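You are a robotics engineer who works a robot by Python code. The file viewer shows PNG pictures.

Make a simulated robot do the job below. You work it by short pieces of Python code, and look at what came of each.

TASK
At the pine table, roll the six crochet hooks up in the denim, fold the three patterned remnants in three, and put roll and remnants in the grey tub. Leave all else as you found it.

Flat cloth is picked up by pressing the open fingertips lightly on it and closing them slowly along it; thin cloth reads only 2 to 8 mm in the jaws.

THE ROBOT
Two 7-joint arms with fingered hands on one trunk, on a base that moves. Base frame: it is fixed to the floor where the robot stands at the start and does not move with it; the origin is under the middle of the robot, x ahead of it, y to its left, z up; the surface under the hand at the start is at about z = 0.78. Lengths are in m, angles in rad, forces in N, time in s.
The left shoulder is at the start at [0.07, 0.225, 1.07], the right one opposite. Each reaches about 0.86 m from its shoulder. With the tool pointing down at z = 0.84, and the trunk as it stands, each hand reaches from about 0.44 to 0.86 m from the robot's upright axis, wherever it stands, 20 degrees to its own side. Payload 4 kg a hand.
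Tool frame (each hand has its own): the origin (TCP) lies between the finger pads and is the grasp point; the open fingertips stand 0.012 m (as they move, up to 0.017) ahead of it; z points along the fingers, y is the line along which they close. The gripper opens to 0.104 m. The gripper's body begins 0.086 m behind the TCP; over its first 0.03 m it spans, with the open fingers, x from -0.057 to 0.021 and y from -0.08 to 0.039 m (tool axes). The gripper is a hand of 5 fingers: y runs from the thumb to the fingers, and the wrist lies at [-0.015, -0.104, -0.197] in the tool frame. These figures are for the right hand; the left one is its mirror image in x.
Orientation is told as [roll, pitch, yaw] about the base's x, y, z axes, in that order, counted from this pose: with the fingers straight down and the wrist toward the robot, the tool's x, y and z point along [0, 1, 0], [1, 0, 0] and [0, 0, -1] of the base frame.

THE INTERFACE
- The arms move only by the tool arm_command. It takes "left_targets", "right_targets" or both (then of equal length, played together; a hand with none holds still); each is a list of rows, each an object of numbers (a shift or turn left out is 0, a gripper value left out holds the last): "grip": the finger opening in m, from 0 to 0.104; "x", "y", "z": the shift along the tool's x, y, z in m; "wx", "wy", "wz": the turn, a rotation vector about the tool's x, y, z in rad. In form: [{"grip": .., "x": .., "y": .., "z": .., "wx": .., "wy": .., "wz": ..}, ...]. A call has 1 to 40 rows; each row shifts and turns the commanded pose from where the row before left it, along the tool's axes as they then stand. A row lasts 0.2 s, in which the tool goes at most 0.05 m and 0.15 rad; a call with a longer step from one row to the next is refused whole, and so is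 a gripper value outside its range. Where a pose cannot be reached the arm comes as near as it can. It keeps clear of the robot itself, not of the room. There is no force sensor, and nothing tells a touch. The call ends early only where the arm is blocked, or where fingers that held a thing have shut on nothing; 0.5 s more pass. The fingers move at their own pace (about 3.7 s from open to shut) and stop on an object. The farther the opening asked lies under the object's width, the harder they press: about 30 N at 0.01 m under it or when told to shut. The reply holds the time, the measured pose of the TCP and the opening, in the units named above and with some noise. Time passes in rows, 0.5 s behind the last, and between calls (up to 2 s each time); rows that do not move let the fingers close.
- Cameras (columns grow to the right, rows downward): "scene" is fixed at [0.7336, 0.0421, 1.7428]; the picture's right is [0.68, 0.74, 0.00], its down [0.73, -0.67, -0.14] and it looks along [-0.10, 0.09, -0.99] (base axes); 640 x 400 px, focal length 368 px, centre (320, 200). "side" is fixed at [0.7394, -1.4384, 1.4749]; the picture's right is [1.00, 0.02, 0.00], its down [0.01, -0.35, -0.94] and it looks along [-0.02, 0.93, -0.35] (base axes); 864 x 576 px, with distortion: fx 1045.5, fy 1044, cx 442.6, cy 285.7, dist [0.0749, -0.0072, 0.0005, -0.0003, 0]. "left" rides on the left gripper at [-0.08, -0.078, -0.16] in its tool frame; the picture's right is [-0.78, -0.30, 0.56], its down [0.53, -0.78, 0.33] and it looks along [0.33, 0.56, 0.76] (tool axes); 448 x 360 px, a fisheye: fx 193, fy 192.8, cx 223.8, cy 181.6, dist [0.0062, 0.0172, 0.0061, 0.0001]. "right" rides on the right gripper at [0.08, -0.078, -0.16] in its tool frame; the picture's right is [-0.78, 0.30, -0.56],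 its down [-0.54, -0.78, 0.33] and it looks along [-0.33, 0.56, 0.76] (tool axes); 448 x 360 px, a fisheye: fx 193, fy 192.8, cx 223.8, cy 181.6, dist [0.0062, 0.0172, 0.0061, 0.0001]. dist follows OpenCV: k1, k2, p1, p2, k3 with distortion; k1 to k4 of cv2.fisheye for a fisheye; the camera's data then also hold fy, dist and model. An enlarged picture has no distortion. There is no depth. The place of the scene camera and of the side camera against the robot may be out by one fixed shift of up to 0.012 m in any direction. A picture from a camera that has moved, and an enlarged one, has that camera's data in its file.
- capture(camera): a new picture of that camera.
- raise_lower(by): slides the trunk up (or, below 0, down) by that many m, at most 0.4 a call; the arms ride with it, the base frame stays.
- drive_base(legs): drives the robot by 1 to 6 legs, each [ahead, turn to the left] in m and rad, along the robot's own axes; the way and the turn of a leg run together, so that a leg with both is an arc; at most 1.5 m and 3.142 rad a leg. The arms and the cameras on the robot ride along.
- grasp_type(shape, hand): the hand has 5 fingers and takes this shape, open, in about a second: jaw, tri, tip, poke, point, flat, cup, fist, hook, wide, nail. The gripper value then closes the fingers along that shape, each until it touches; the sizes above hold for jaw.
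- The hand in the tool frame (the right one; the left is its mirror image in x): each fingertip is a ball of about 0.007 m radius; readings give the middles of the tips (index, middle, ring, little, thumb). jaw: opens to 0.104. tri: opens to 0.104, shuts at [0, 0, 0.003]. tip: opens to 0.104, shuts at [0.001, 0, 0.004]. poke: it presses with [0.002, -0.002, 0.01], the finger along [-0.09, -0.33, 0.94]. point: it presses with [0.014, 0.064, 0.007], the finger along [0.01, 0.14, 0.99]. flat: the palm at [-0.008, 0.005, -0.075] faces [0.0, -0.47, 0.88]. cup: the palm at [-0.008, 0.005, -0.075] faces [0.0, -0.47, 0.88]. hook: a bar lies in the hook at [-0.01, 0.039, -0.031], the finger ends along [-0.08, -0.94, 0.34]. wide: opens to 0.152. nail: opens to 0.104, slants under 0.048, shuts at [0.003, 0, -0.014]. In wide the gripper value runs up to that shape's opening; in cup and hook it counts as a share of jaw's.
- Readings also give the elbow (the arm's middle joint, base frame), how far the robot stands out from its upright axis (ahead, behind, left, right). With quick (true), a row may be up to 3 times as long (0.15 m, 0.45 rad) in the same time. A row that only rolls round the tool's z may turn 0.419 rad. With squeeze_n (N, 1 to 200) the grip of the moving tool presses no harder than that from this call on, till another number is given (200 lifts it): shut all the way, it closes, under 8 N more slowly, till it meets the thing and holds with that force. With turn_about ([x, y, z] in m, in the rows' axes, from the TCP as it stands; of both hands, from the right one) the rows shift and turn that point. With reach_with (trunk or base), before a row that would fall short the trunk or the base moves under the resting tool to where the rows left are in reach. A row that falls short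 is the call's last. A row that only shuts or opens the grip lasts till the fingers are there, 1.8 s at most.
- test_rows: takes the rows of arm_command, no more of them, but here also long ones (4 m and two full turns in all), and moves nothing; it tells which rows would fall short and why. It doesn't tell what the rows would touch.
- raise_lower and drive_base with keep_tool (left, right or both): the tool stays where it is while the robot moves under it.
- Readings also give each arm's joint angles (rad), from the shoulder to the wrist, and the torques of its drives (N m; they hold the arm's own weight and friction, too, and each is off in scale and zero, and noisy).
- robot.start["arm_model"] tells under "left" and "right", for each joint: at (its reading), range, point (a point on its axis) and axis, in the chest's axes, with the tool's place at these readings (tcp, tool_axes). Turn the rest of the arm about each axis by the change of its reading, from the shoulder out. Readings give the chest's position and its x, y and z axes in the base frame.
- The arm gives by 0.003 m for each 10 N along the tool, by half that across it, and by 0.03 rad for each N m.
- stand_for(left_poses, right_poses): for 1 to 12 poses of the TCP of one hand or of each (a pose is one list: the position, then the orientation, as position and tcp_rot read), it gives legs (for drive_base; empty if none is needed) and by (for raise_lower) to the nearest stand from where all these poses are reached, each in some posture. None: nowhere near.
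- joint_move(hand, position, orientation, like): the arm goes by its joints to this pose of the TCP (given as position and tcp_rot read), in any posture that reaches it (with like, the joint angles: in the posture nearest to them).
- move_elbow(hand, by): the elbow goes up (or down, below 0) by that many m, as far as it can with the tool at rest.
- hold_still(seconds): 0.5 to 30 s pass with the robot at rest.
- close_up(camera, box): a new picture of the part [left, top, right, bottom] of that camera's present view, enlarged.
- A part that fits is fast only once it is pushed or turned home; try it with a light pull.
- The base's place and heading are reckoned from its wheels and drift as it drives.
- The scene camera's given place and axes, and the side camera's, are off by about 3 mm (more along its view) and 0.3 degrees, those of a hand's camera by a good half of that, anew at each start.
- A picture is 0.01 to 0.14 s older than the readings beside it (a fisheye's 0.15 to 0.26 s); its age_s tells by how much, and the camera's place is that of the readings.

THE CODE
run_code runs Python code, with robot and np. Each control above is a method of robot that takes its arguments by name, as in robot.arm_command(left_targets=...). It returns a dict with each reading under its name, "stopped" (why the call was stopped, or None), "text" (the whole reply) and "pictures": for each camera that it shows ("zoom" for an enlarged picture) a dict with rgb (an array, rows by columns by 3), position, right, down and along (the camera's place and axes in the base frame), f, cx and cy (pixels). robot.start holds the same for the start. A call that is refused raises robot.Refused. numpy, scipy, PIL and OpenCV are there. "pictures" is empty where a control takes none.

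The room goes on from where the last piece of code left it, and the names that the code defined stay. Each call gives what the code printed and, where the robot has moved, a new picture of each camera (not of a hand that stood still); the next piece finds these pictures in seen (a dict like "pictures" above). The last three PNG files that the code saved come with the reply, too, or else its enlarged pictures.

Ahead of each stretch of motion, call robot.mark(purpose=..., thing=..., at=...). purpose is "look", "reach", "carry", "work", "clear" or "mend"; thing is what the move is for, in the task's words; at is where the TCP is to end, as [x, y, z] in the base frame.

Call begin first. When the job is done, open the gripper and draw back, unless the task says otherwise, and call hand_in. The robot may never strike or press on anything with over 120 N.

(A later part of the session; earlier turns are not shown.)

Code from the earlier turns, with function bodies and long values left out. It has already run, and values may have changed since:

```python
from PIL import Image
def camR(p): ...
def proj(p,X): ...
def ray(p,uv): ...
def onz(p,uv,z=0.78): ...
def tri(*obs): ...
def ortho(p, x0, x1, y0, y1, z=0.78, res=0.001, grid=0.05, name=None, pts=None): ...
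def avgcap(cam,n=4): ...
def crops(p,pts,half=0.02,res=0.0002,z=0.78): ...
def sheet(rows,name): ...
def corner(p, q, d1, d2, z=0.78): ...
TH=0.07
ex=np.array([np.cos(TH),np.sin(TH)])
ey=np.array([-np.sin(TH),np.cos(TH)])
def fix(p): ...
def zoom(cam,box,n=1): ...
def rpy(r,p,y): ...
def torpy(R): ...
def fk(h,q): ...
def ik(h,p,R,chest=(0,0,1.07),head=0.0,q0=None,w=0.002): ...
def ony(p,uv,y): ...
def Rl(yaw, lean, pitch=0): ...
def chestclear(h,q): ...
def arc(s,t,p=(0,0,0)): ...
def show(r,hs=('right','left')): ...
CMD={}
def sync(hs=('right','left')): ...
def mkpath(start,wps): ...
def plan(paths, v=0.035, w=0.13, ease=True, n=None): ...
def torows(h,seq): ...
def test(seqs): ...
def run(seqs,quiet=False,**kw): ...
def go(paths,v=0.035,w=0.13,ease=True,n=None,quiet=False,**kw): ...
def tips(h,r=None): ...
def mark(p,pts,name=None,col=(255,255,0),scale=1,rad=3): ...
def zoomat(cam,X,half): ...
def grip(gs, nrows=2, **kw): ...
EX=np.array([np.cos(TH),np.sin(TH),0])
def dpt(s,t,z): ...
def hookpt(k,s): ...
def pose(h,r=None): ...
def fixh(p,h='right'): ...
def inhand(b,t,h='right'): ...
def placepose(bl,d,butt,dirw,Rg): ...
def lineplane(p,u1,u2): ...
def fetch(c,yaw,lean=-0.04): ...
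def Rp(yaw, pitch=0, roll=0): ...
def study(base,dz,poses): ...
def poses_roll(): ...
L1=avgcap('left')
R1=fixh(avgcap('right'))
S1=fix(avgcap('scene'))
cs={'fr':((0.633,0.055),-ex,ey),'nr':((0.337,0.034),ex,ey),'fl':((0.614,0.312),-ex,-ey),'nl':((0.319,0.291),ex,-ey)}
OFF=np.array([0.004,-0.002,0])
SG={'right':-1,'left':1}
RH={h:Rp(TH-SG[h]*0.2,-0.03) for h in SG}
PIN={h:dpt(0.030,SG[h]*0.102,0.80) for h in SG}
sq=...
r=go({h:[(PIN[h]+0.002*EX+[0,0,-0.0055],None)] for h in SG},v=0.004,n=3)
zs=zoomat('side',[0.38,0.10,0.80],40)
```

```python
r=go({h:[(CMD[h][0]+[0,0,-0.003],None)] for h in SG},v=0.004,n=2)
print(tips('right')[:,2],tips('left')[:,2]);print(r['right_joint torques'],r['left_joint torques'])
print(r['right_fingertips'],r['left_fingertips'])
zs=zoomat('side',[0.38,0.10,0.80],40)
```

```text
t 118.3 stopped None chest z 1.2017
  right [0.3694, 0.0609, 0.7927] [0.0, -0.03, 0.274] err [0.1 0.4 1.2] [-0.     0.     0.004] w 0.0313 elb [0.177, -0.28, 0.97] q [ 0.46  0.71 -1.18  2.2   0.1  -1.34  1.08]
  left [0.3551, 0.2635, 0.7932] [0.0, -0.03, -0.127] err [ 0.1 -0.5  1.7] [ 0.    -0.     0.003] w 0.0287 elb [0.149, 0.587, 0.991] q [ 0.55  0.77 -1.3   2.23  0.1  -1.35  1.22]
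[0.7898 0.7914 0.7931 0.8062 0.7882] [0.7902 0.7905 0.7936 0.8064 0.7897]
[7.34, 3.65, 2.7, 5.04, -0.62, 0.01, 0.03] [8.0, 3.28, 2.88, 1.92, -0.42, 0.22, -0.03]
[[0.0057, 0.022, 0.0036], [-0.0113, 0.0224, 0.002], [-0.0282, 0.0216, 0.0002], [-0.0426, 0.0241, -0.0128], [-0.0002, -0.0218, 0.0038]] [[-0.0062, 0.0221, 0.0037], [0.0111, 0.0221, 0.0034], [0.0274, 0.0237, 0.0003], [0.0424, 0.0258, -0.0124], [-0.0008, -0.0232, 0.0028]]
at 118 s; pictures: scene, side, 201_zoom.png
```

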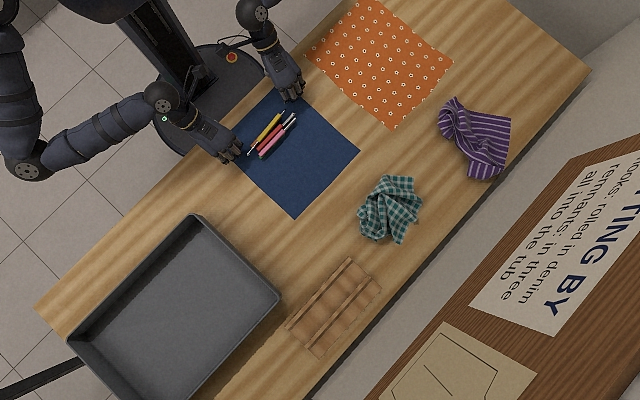

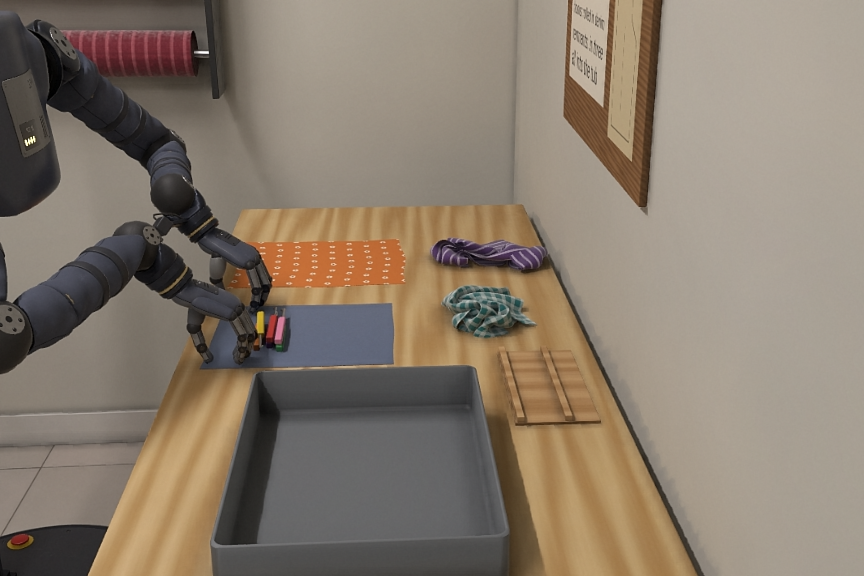

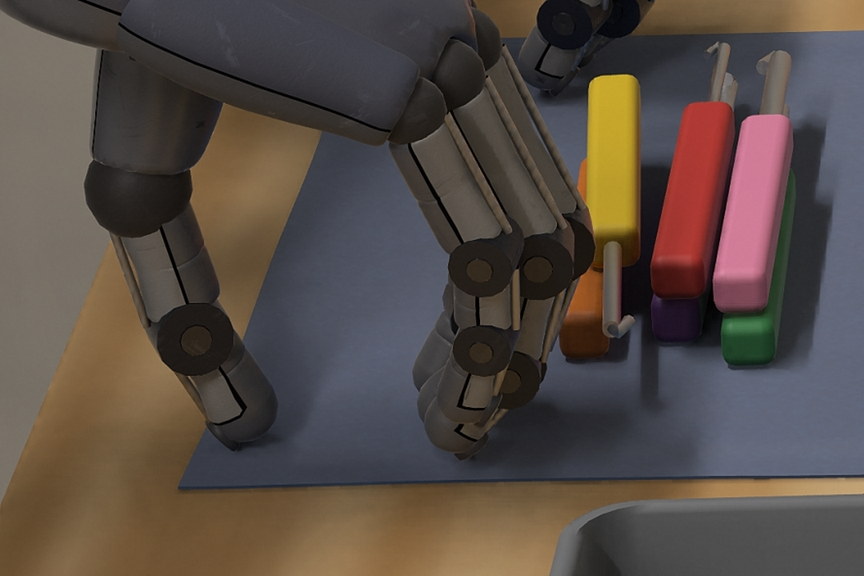

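```python
robot.mark(purpose='work',thing='denim',at=(CMD['right'][0]+0.012*EX).tolist())
seq={h:[(CMD[h][0]+0.012*EX*min(1,(i+1)/5)+[0,0,-0.0007],CMD[h][1],0.0) for i in range(7)] for h in SG}
r=run(seq,squeeze_n=15)
print(r['right_fingertips'],r['left_fingertips'])
zs=zoomat('side',[0.38,0.12,0.80],45);zr=zoomat('right',CMD['right'][0],50);zl=zoomat('left',CMD['left'][0],50)
```

```text
t 120.2 stopped None chest z 1.2015
  right [0.3807, 0.0621, 0.7933] [0.0, -0.03, 0.274] err [-0.5  0.8  2.5] [-0.     0.     0.004] w 0.0 elb [0.183, -0.277, 0.97] q [ 0.48  0.7  -1.16  2.17  0.13 -1.32  1.07]
  left [0.3669, 0.2643, 0.793] [-0.002, -0.03, -0.127] err [-0.1 -0.5  2.2] [-0.002  0.     0.003] w 0.0 elb [0.154, 0.585, 0.992] q [ 0.57  0.76 -1.28  2.2   0.13 -1.33  1.21]
[[0.0067, 0.002, 0.0042], [-0.0106, 0.001, 0.0039], [-0.0273, 0.0005, -0.0001], [-0.0429, 0.0023, -0.0115], [0.0004, -0.0074, 0.0041]] [[-0.0071, 0.0025, 0.003], [0.0114, 0.0028, 0.0052], [0.0275, 0.0005, 0.0], [0.0432, 0.002, -0.0131], [0.0008, -0.006, 0.0043]]
at 122 s; pictures: scene, right, left, side, 204_zoom.png, 206_zoom.png, 208_zoom.png
```

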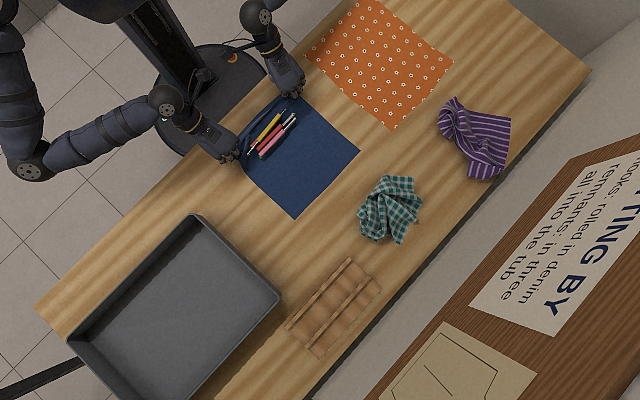

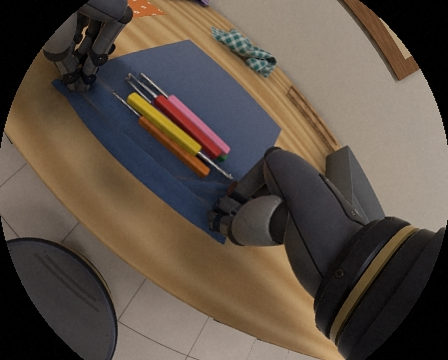

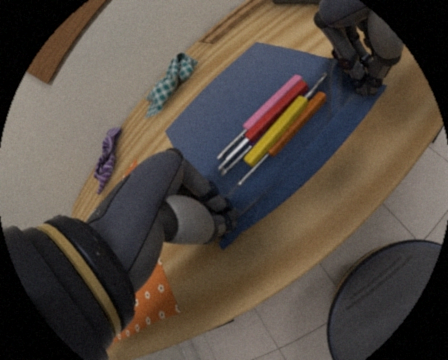

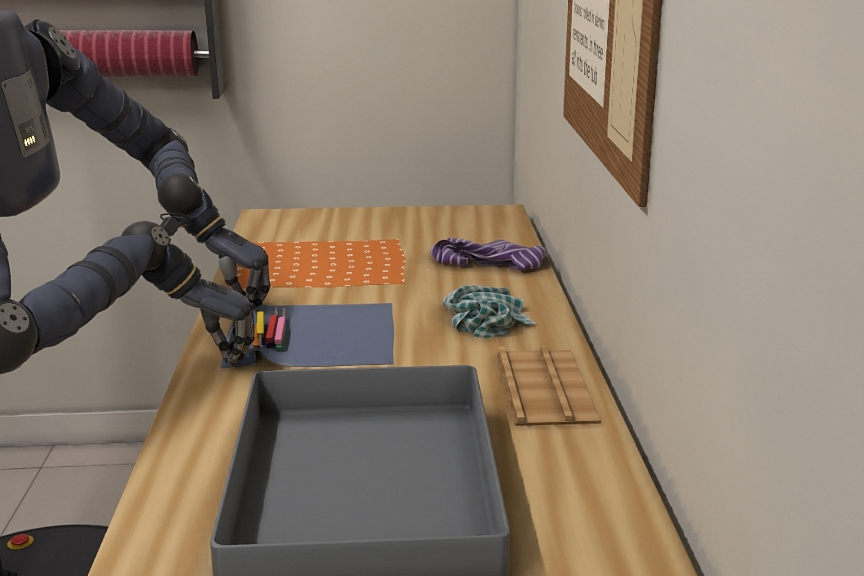

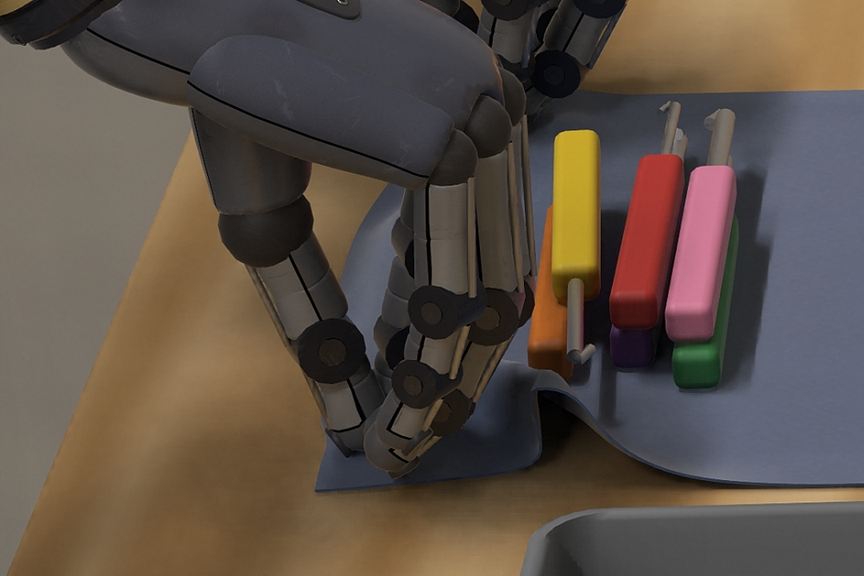

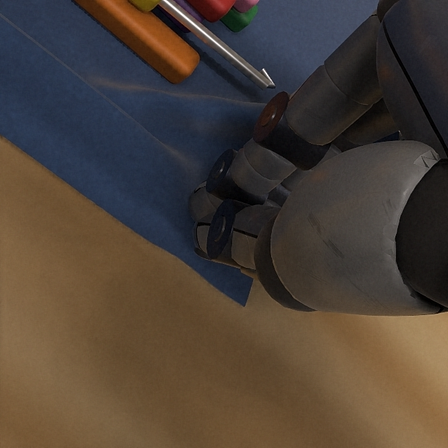

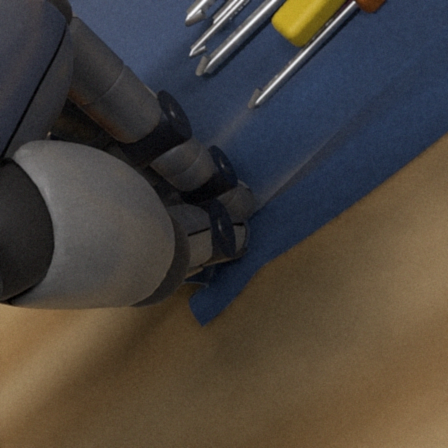

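```python
zs=zoomat('side',[0.385,0.06,0.795],22);zr=zoomat('right',CMD['left'][0],35);zl=zoomat('left',CMD['right'][0],35)
```

```text
at 122 s; pictures: 210_zoom.png, 212_zoom.png, 214_zoom.png
```

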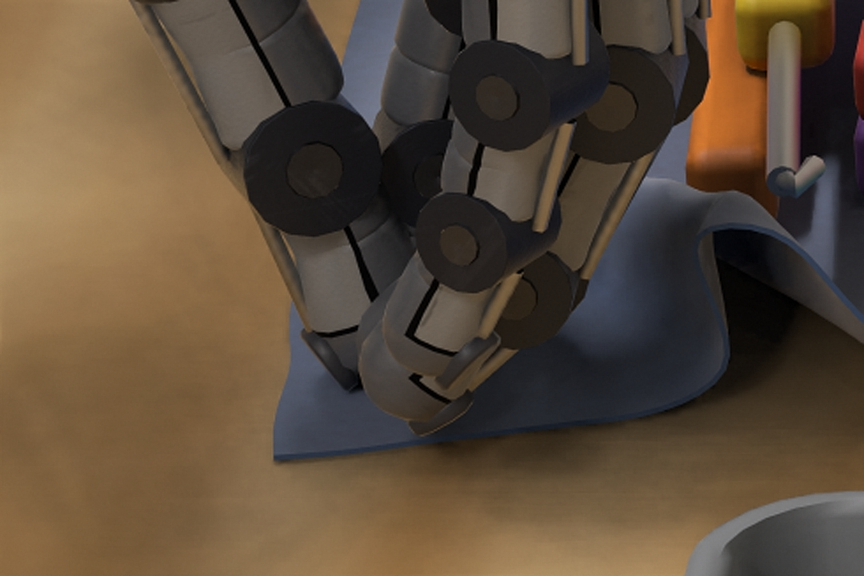

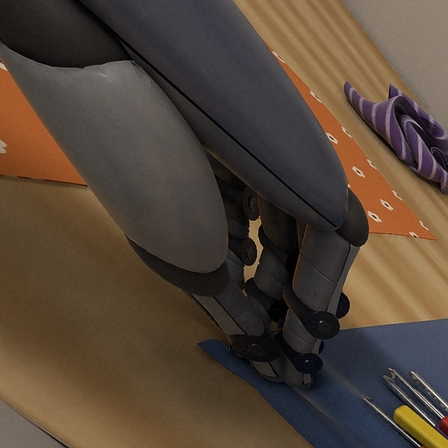

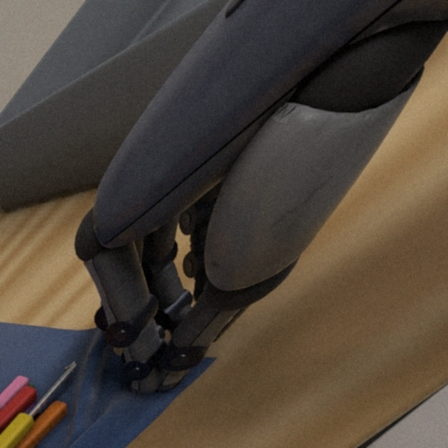

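```python
robot.mark(purpose='mend',thing='denim',at=dpt(0.035,-0.102,0.789).tolist())
RH={h:Rp(TH-SG[h]*0.2,0.02) for h in SG}
seq={}
for h in SG:
    p0,R_=CMD[h];s=[]
    for i in range(7):
        u=min(1,(i+1)/6);s.append((p0-0.009*EX*u,R_,0.04))
    s.append((p0-0.009*EX+[0,0,-0.001],Rp(TH-SG[h]*0.2,0.0),0.04))
    s.append((p0-0.009*EX+[0,0,-0.002],RH[h],0.04))
    seq[h]=s
r=run(seq)
print(tips('right')[:,2],tips('left')[:,2]);print(r['right_joint torques'],r['left_joint torques'])
print(r['right_fingertips'],r['left_fingertips'])
zs=zoomat('side',[0.38,0.12,0.80],45);zr=zoomat('right',CMD['left'][0],35);zs=zoomat('side',[0.375,0.06,0.795],22)
```

```text
t 123.9 stopped None chest z 1.2016
  right [0.3725, 0.0616, 0.7922] [-0.002, 0.009, 0.27] err [0.3 0.9 3.4] [ 0.001 -0.011  0.   ] w 0.0406 elb [0.184, -0.275, 0.969] q [ 0.48  0.69 -1.16  2.18  0.16 -1.36  1.06]
  left [0.3574, 0.2642, 0.792] [-0.003, 0.012, -0.129] err [-0.6  0.   3.2] [-0.004 -0.008  0.001] w 0.0423 elb [0.154, 0.585, 0.992] q [ 0.57  0.76 -1.28  2.21  0.17 -1.35  1.19]
[0.7882 0.7894 0.7915 0.8037 0.7899] [0.7886 0.7884 0.7916 0.8033 0.789 ]
[6.63, 4.64, 1.32, 4.19, 0.29, -0.33, -0.01] [7.58, 5.22, 1.81, 1.08, -0.32, 0.01, -0.04]
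[[0.0058, 0.0267, 0.0037], [-0.0108, 0.0268, 0.0026], [-0.0268, 0.0273, 0.0005], [-0.0438, 0.0293, -0.0117], [0.001, -0.0282, 0.0026]] [[-0.0055, 0.0261, 0.0031], [0.0113, 0.0257, 0.0033], [0.0282, 0.0283, 0.0], [0.0434, 0.0294, -0.0118], [-0.0006, -0.0292, 0.0034]]
at 124 s; pictures: scene, right, left, side, 216_zoom.png, 218_zoom.png, 219_zoom.png
```

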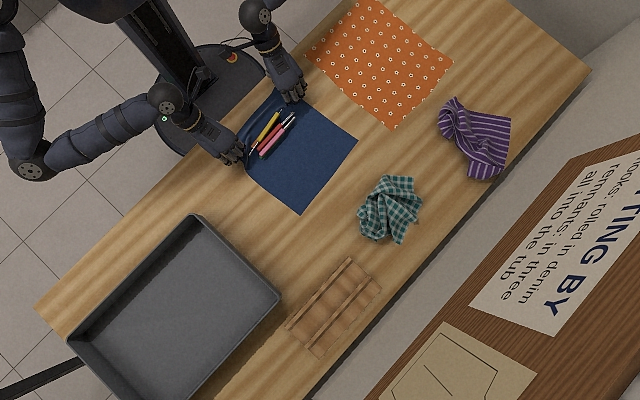

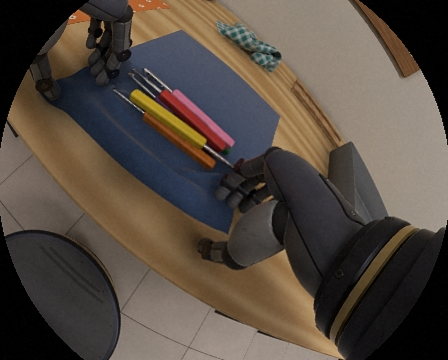

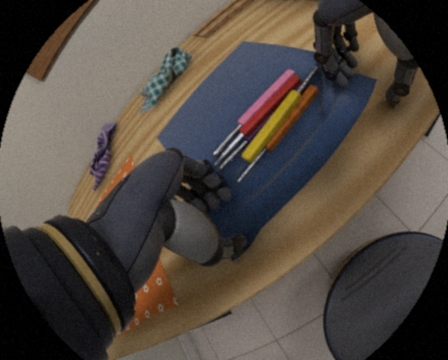

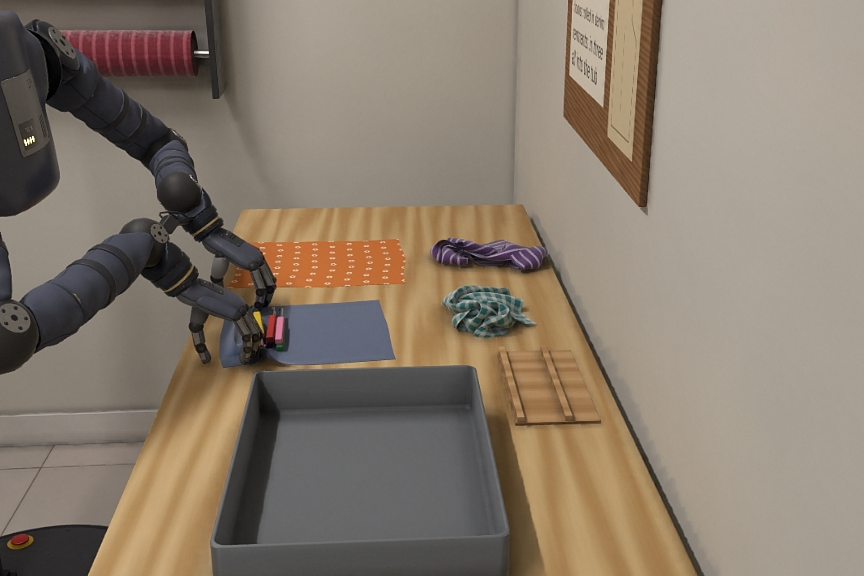

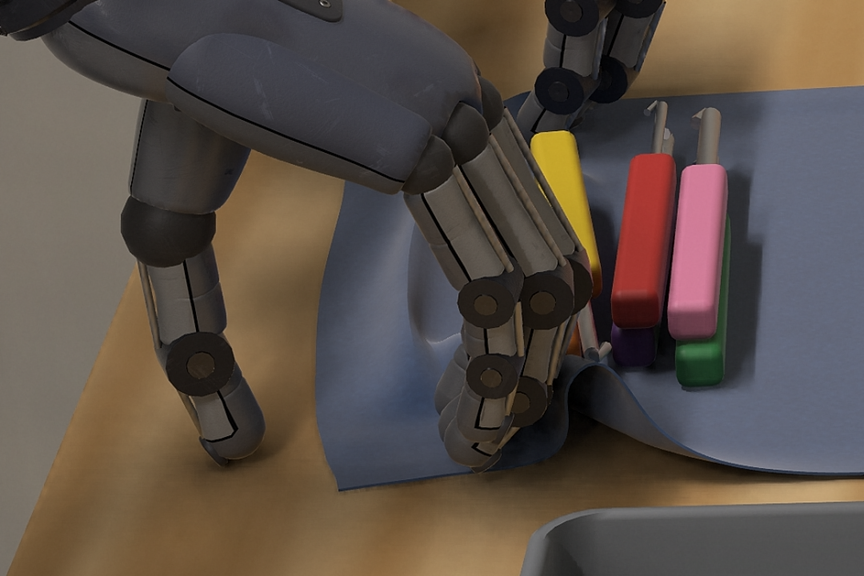

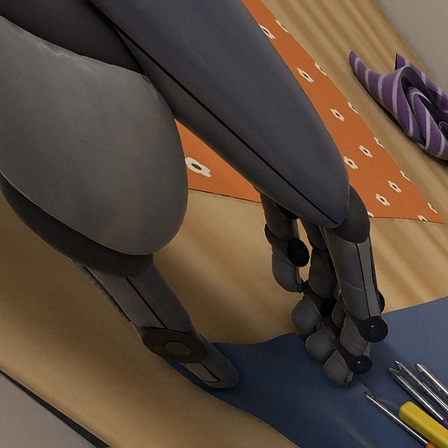

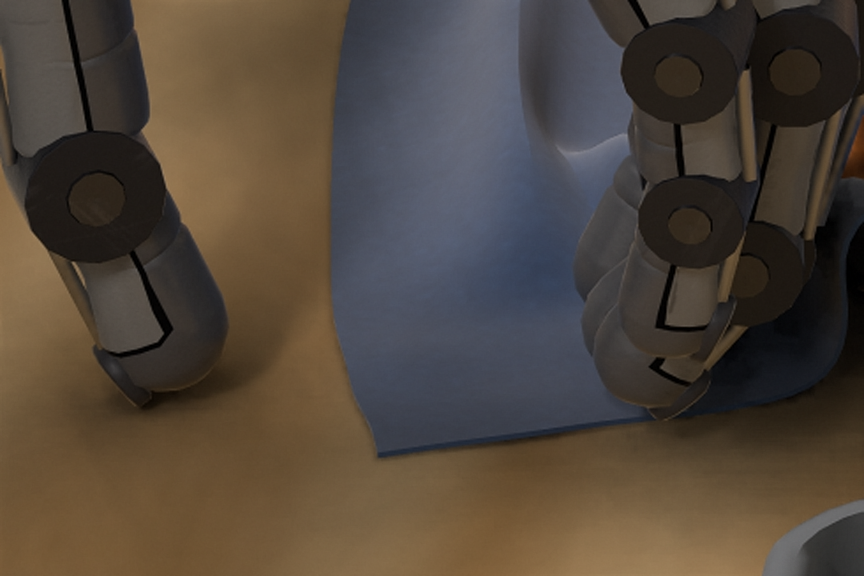

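```python
zc=zoomat('scene',[0.40,0.16,0.79],50);ortho(zc,0.29,0.50,-0.0,0.34,z=0.783,res=0.0003,grid=0.02,name='a.png',pts=np.r_[tips('right'),tips('left')]-OFF)
zr=zoomat('right',[0.36,0.13,0.79],95);Image.fromarray(zr['rgb']).resize((896,896)).save('b.png')
zl=zoomat('left',[0.36,0.17,0.79],95);Image.fromarray(zl['rgb']).resize((896,896)).save('c.png')
```

```text
at 124 s; pictures: a.png, b.png, c.png
```

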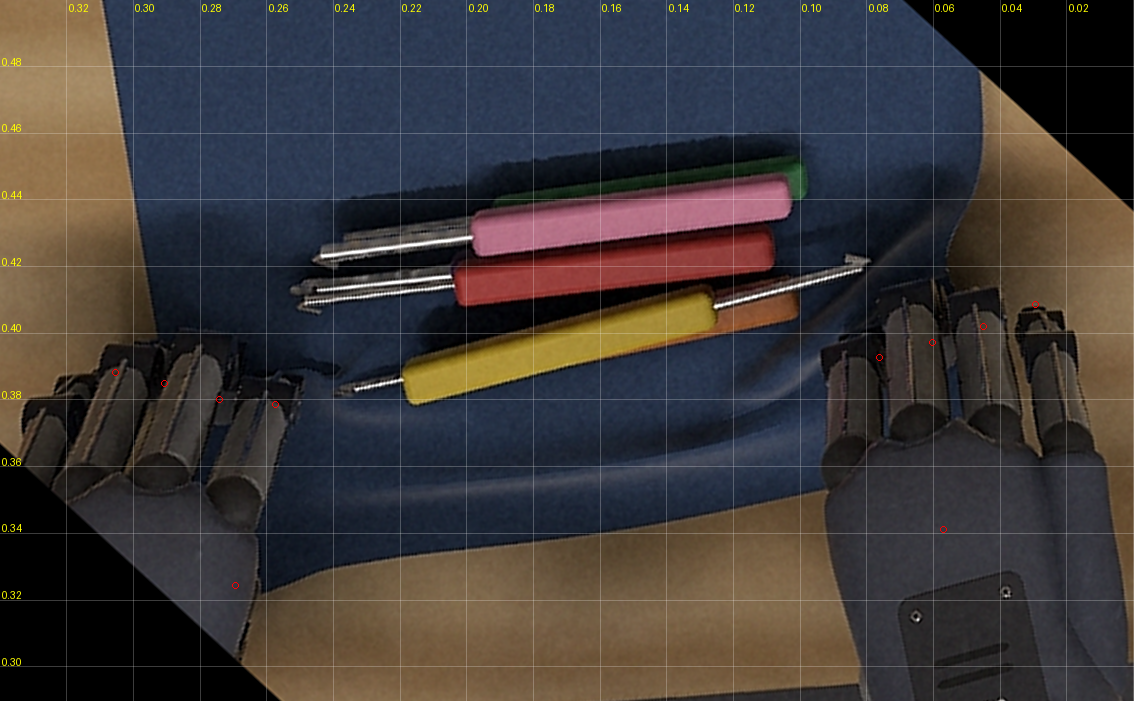

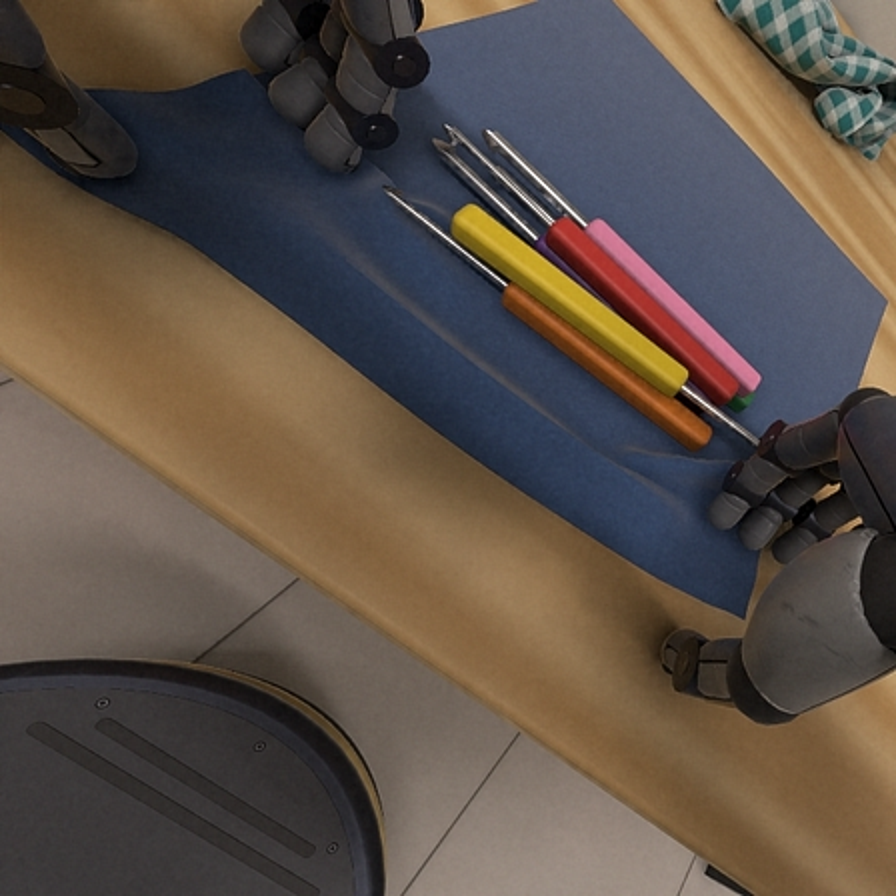

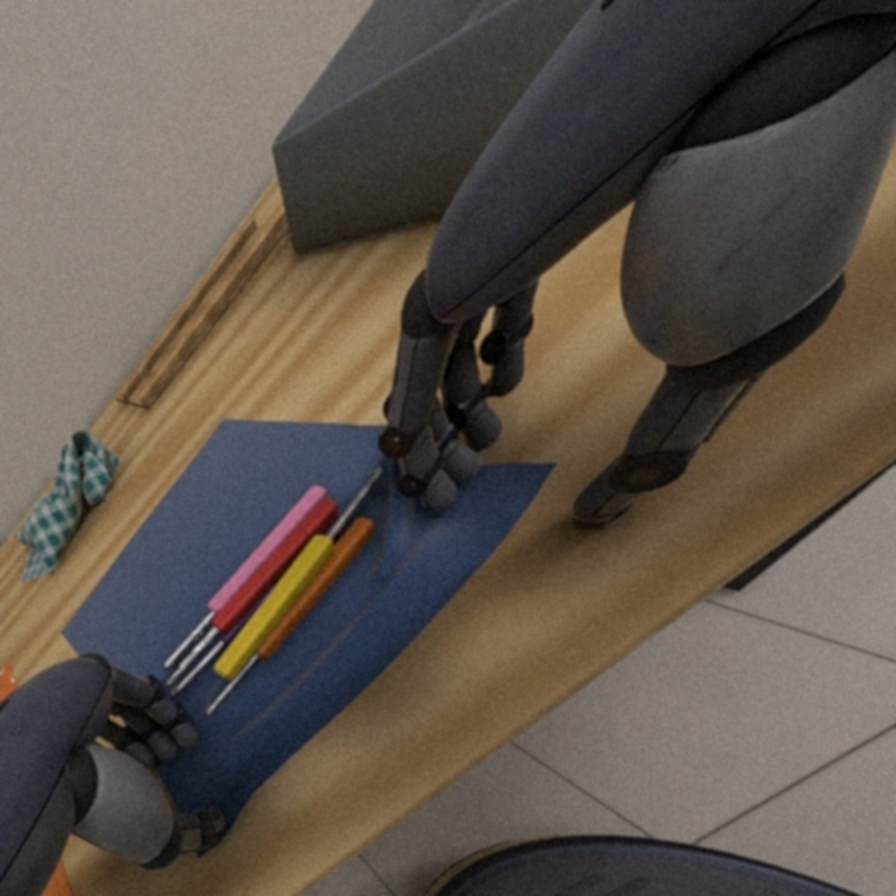

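```python
adv={'right':0.010,'left':0.004}
seq={h:[(CMD[h][0]+adv[h]*EX*min(1,(i+1)/4)+[0,0,-0.001],CMD[h][1],0.018) for i in range(5)] for h in SG}
r=run(seq,squeeze_n=25)
print(tips('right')[:,2],tips('left')[:,2])
print(r['right_fingertips'],r['left_fingertips'])
zr=zoomat('right',CMD['left'][0],35);zl=zoomat('left',CMD['right'][0],35);zs=zoomat('side',[0.385,0.06,0.795],22)
```

```text
t 125.4 stopped None chest z 1.2016
  right [0.3807, 0.0622, 0.792] [0.0, 0.014, 0.272] err [-1.5  0.8  4.2] [ 0.002 -0.006  0.002] w 0.0168 elb [0.188, -0.273, 0.97] q [ 0.49  0.69 -1.15  2.15  0.19 -1.35  1.04]
  left [0.3614, 0.2638, 0.7926] [-0.002, 0.007, -0.129] err [-0.6 -0.7  4.8] [-0.004 -0.013  0.001] w 0.0406 elb [0.156, 0.584, 0.992] q [ 0.57  0.76 -1.27  2.2   0.18 -1.35  1.19]
[0.7887 0.7882 0.7923 0.8042 0.7893] [0.7886 0.7886 0.7923 0.8041 0.7898]
[[0.0062, 0.0134, 0.0031], [-0.0114, 0.015, 0.0036], [-0.0266, 0.0159, -0.0005], [-0.0431, 0.0175, -0.0124], [-0.0003, -0.0158, 0.0029]] [[-0.0055, 0.0282, 0.0038], [0.0115, 0.0266, 0.0038], [0.0282, 0.0283, 0.0], [0.0434, 0.0294, -0.0118], [0.0002, -0.0276, 0.003]]
at 127 s; pictures: scene, right, left, side, 228_zoom.png, 230_zoom.png, 231_zoom.png
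```

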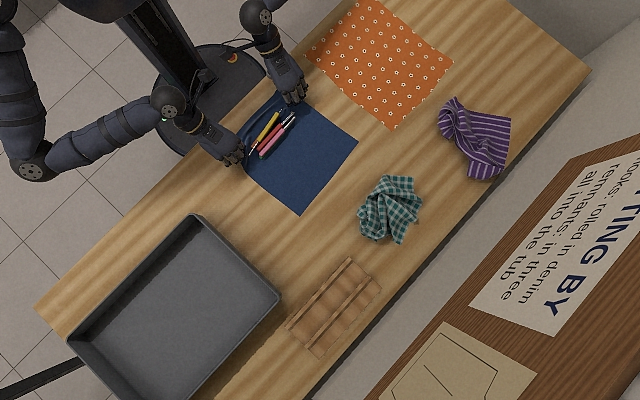

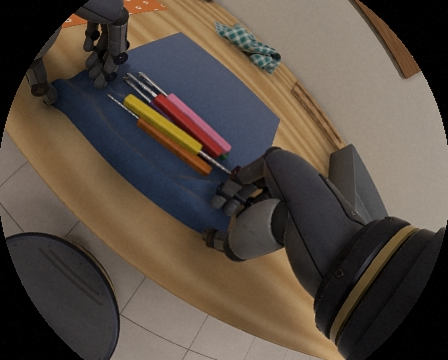

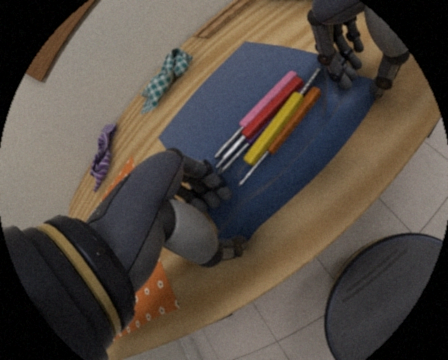

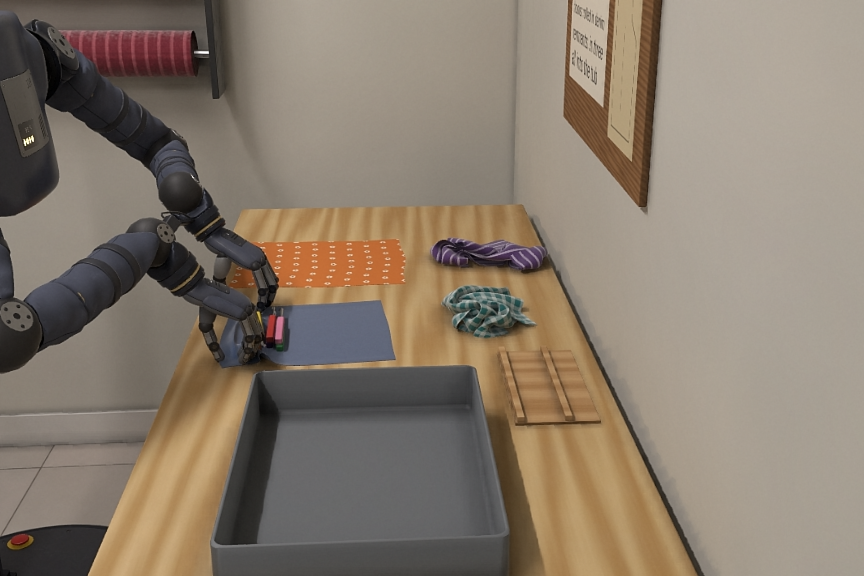

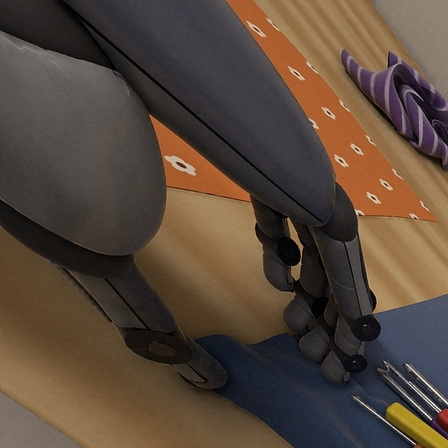

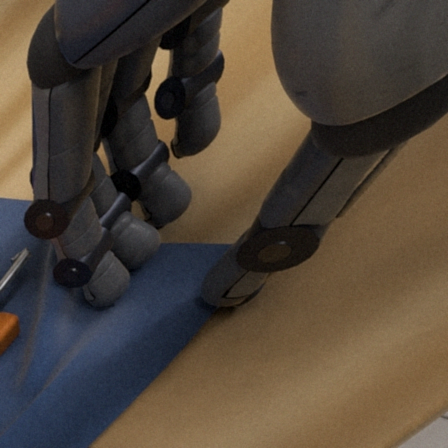

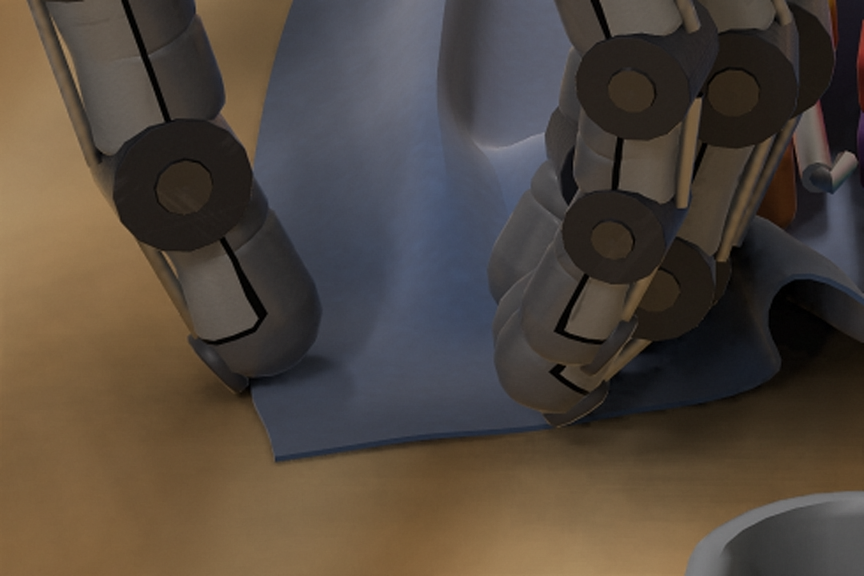

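```python
adv={'right':0.006,'left':0.004};up={'right':0.0005,'left':0.0025}
seq={h:[(CMD[h][0]+adv[h]*EX*min(1,(i+1)/4)+[0,0,up[h]],CMD[h][1],0.0) for i in range(9)] for h in SG}
r=run(seq)
print(tips('right')[:,2],tips('left')[:,2])
print(r['right_fingertips'],r['left_fingertips'])
zr=zoomat('right',CMD['left'][0],35);zl=zoomat('left',CMD['right'][0],35);zs=zoomat('side',[0.385,0.06,0.795],22)
```

```text
t 130.2 stopped None chest z 1.2016
  right [0.3878, 0.0622, 0.7928] [-0.004, 0.016, 0.271] err [-0.4  0.4  4.5] [-0.003 -0.005  0.001] w 0.0 elb [0.192, -0.271, 0.971] q [ 0.5   0.68 -1.14  2.14  0.2  -1.35  1.03]
  left [0.3658, 0.2643, 0.7932] [-0.002, 0.011, -0.129] err [-0.2 -0.5  2.9] [-0.003 -0.009  0.001] w 0.04 elb [0.1579, 0.583, 0.993] q [ 0.58  0.75 -1.26  2.19  0.19 -1.35  1.18]
[0.7879 0.7886 0.7916 0.8048 0.7894] [0.7889 0.7892 0.7928 0.8046 0.7905]
[[0.0074, 0.0058, 0.0048], [-0.0073, 0.0013, 0.0042], [-0.027, -0.0007, 0.0013], [-0.043, 0.0016, -0.0119], [0.0018, -0.0051, 0.0035]] [[-0.0063, 0.0273, 0.004], [0.011, 0.0276, 0.0037], [0.0282, 0.0283, 0.0], [0.0434, 0.0294, -0.0118], [0.0002, -0.0276, 0.003]]
at 131 s; pictures: scene, right, left, side, 235_zoom.png, 237_zoom.png, 238_zoom.png
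```

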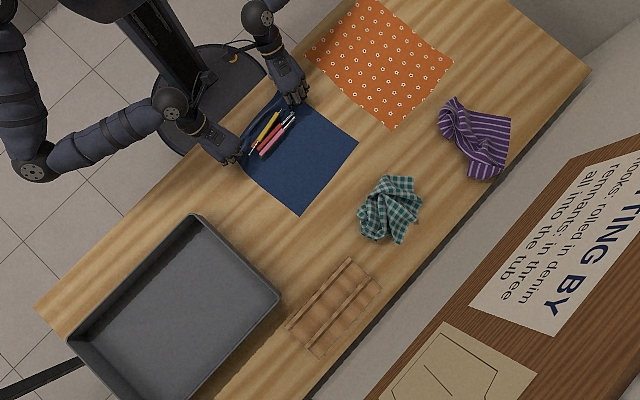

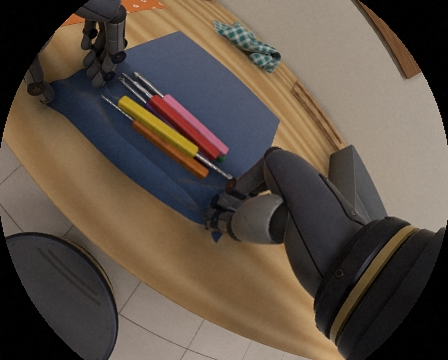

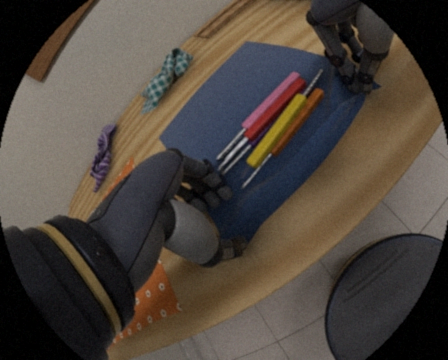

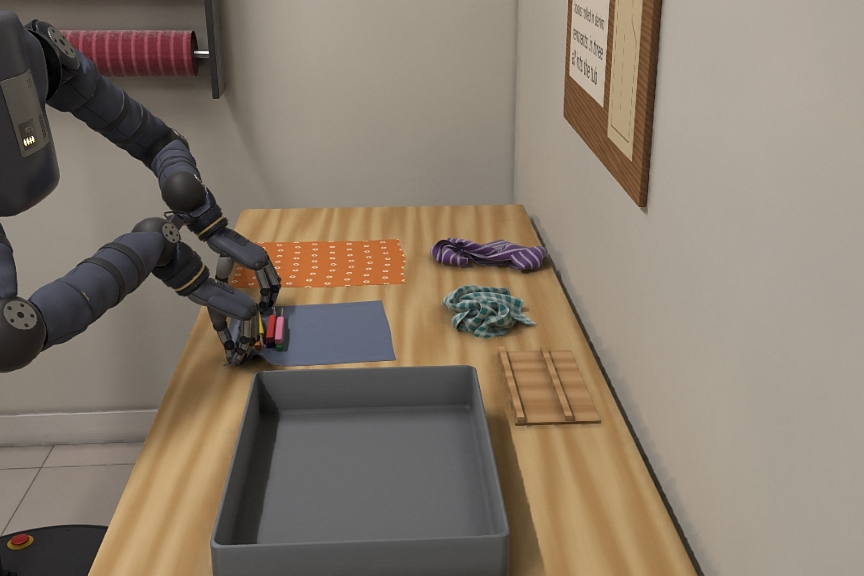

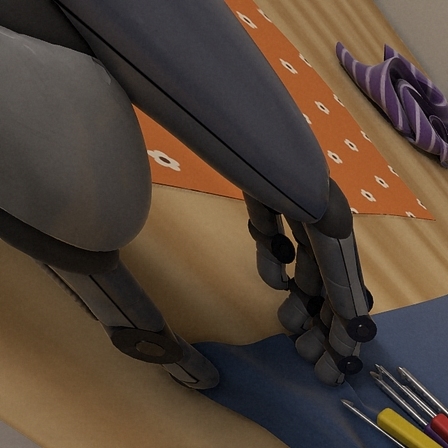

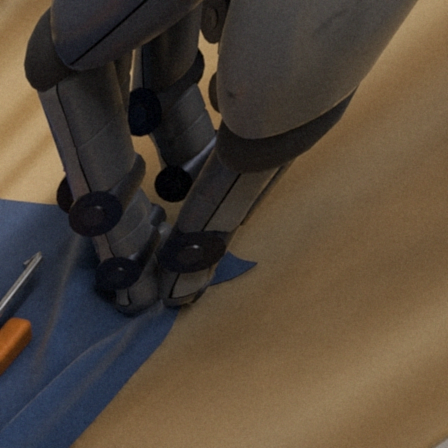

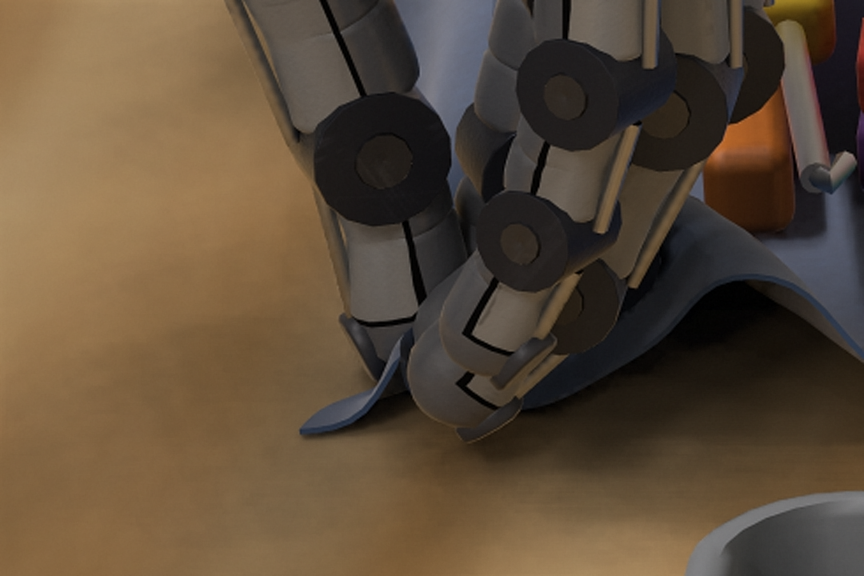

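```python
p0=CMD['left'][0];RH['left']=Rp(TH-0.2,0.0)
p1=p0+[0,0,0.0014]-0.003*EX
s=[(p0+[0,0,0.0007]-0.0015*EX,RH['left'],0.046),(p1,RH['left'],0.046)]
gs=np.arange(0.042,0.017,-0.004)
s+=[(p1+0.001*EX*(i+1),RH['left'],round(g,4)) for i,g in enumerate(gs)]
r=run({'left':s})
print(tips('left')[:,2],r['left_fingertips'])
zr=zoomat('right',CMD['left'][0],35);zl=zoomat('left',CMD['left'][0],45)
```

```text
t 133.7 stopped None chest z 1.2015
  left [0.3694, 0.2651, 0.7919] [0.0, 0.0, -0.128] err [-0.6  0.1  0.2] [0.    0.    0.002] w 0.0154 elb [0.157, 0.583, 0.992] q [ 0.57  0.75 -1.26  2.18  0.18 -1.34  1.18]
[0.7897 0.7903 0.7913 0.8038 0.7948] [[-0.0062, 0.011, 0.0022], [0.0101, 0.0139, 0.0016], [0.0277, 0.0134, 0.0006], [0.043, 0.0165, -0.0119], [-0.0018, -0.0003, -0.0029]]
at 134 s; pictures: scene, left, side, 242_zoom.png, 244_zoom.png
```

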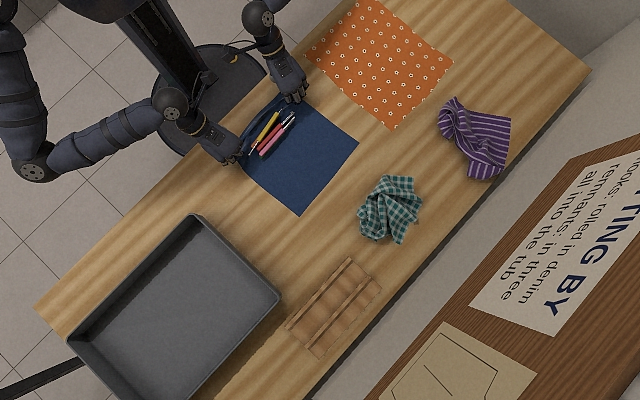

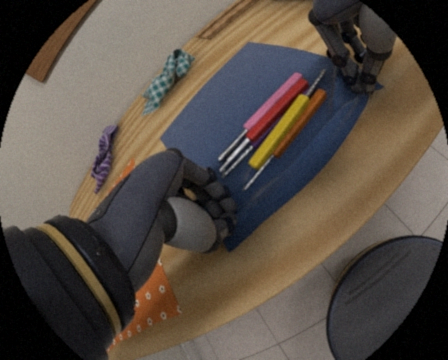

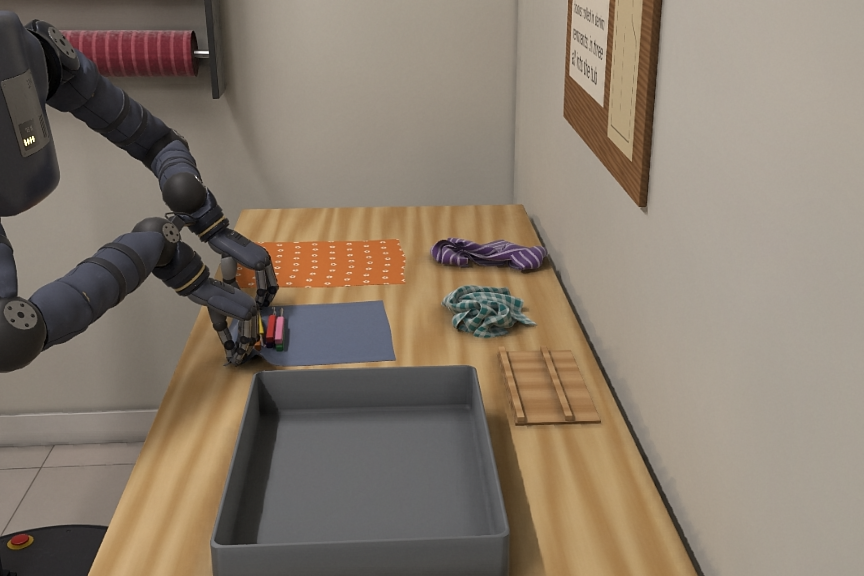

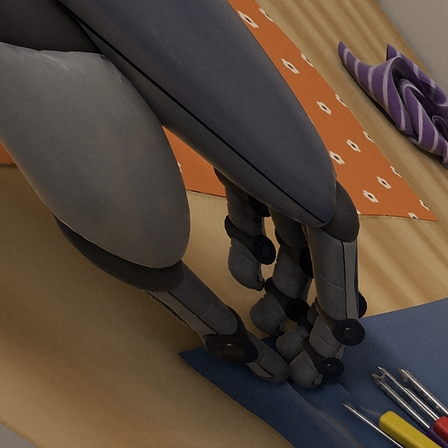

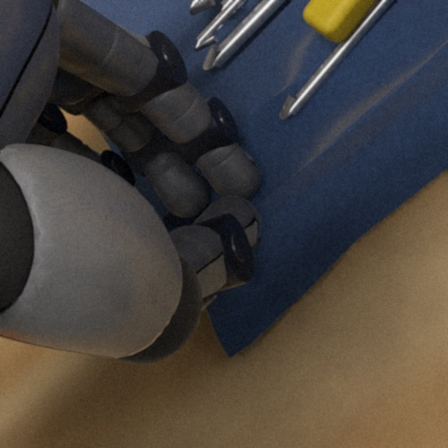

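```python
for uv in ((231,356),(295,299),(355,241),(440,176)): print(onz(zl,uv,0.782))
print(onz(fixh(zr),(179,353),0.782),onz(fixh(zr),(262,425),0.782))
print(tips('left'),tips('right'))
print(r['text'])
```

```text
[0.3404 0.2864 0.782 ]
[0.3427 0.2626 0.782 ]
[0.3458 0.2408 0.782 ]
[0.3464 0.214  0.782 ]
[0.3414 0.2908 0.782 ] [0.3435 0.2444 0.782 ]
[[0.3795 0.2575 0.7897]
 [0.3845 0.2733 0.7903]
 [0.3862 0.2909 0.7913]
 [0.3913 0.3056 0.8038]
 [0.3689 0.2634 0.7948]] [[0.3914 0.071  0.7879]
 [0.3916 0.0549 0.789 ]
 [0.3944 0.0362 0.7916]
 [0.4011 0.0215 0.8048]
 [0.3827 0.0619 0.789 ]]
clock: 133.7
left_position: [0.3694, 0.2651, 0.7919]
left_tcp_rot: [0.0, 0.0, -0.128]
left_width: 0.0154
left_shape: jaw
left_fingertips: [[-0.0062, 0.011, 0.0022], [0.0101, 0.0139, 0.0016], [0.0277, 0.0134, 0.0006], [0.043, 0.0165, -0.0119], [-0.0018, -0.0003, -0.0029]]
left_joint angles: [0.574, 0.752, -1.264, 2.18, 0.175, -1.335, 1.18]
left_joint torques: [10.39, 3.78, 3.68, 3.03, -0.74, 0.23, 0.0]
left_elbow: [0.157, 0.583, 0.992]
right_position: [0.3879, 0.0624, 0.7928]
right_tcp_rot: [-0.004, 0.016, 0.271]
right_width: 0.0
right_shape: jaw
right_fingertips: [[0.0074, 0.0058, 0.0048], [-0.0082, 0.0016, 0.0038], [-0.027, -0.0007, 0.0013], [-0.043, 0.0016, -0.0119], [0.0009, -0.0051, 0.0039]]
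right_joint angles: [0.504, 0.679, -1.143, 2.14, 0.202, -1.351, 1.031]
right_joint torques: [6.88, 3.99, 1.46, 3.31, -0.12, -0.09, 0.05]
right_elbow: [0.192, -0.271, 0.971]
left joints allow a turn about the tool's z of: [4.363, -0.873]
trunk travel left (down, up): [-0.696, 0.244]
robot x, y, heading: [-0.0338, 0.1365, 0.051]
stands out: [0.47, 0.27, 0.51, 0.49]
chest position: [-0.0362, 0.1367, 1.2015]
chest axes: [[0.9988, 0.0483, 0.0011], [-0.0483, 0.9988, 0.0], [-0.0011, -0.0001, 1.0]]
at 134 s; pictures: none, as the robot has not moved
```

```python
RH['left']=Rp(TH-0.2,0.02)
pl=np.array([0.358,0.266,0.7888]);pr,Rr=CMD['right']
sl=[(CMD['left'][0]+[0,0,0.006],CMD['left'][1],0.032)]+[(np.r_[CMD['left'][0][:2]+(pl-CMD['left'][0])[:2]*u,0.80],RH['left'],0.032) for u in (0.3,0.6,0.9,1,1)]+[(np.r_[pl[:2],z],RH['left'],0.032) for z in (0.795,0.791,pl[2])]
sr=[(pr+[0,0,dz],Rr,0.0) for dz in (0.003,0.006,0.009,0.012,0.015,0.018,0.02,0.02,0.02)]
r=run({'left':sl,'right':sr})
print(tips('left'),r['left_fingertips'],r['right_fingertips'])
zr=zoomat('right',CMD['left'][0],35);zl=zoomat('left',CMD['left'][0],45);zs=zoomat('side',[0.385,0.06,0.80],25)
```

```text
t 136.1 stopped None chest z 1.2007
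  left [0.3594, 0.2657, 0.7923] [0.002, 0.012, -0.127] err [ 1.4 -0.3  3.5] [ 0.001 -0.008  0.003] w 0.0316 elb [0.153, 0.585, 0.99] q [ 0.56  0.76 -1.26  2.21  0.17 -1.36  1.18]
  right [0.3877, 0.0619, 0.8079] [-0.002, 0.019, 0.27] err [-0.5  0.1 -0.4] [-0.002 -0.001  0.   ] w 0.0 elb [0.199, -0.273, 0.976] q [ 0.54  0.69 -1.14  2.18  0.24 -1.39  1.04]
[[0.3815 0.2566 0.7879]
 [0.3827 0.2734 0.7884]
 [0.3864 0.2901 0.7923]
 [0.39   0.3061 0.804 ]
 [0.3356 0.2695 0.7897]] [[-0.0062, 0.0231, 0.0041], [0.0106, 0.0222, 0.0037], [0.0276, 0.0237, -0.0002], [0.044, 0.0251, -0.0119], [0.0007, -0.0241, 0.0029]] [[0.0074, 0.0058, 0.0048], [-0.0079, 0.002, 0.0056], [-0.027, -0.0007, 0.0013], [-0.043, 0.0016, -0.0119], [0.0021, -0.0056, 0.0035]]
at 138 s; pictures: scene, right, left, side, 248_zoom.png, 250_zoom.png, 251_zoom.png
```

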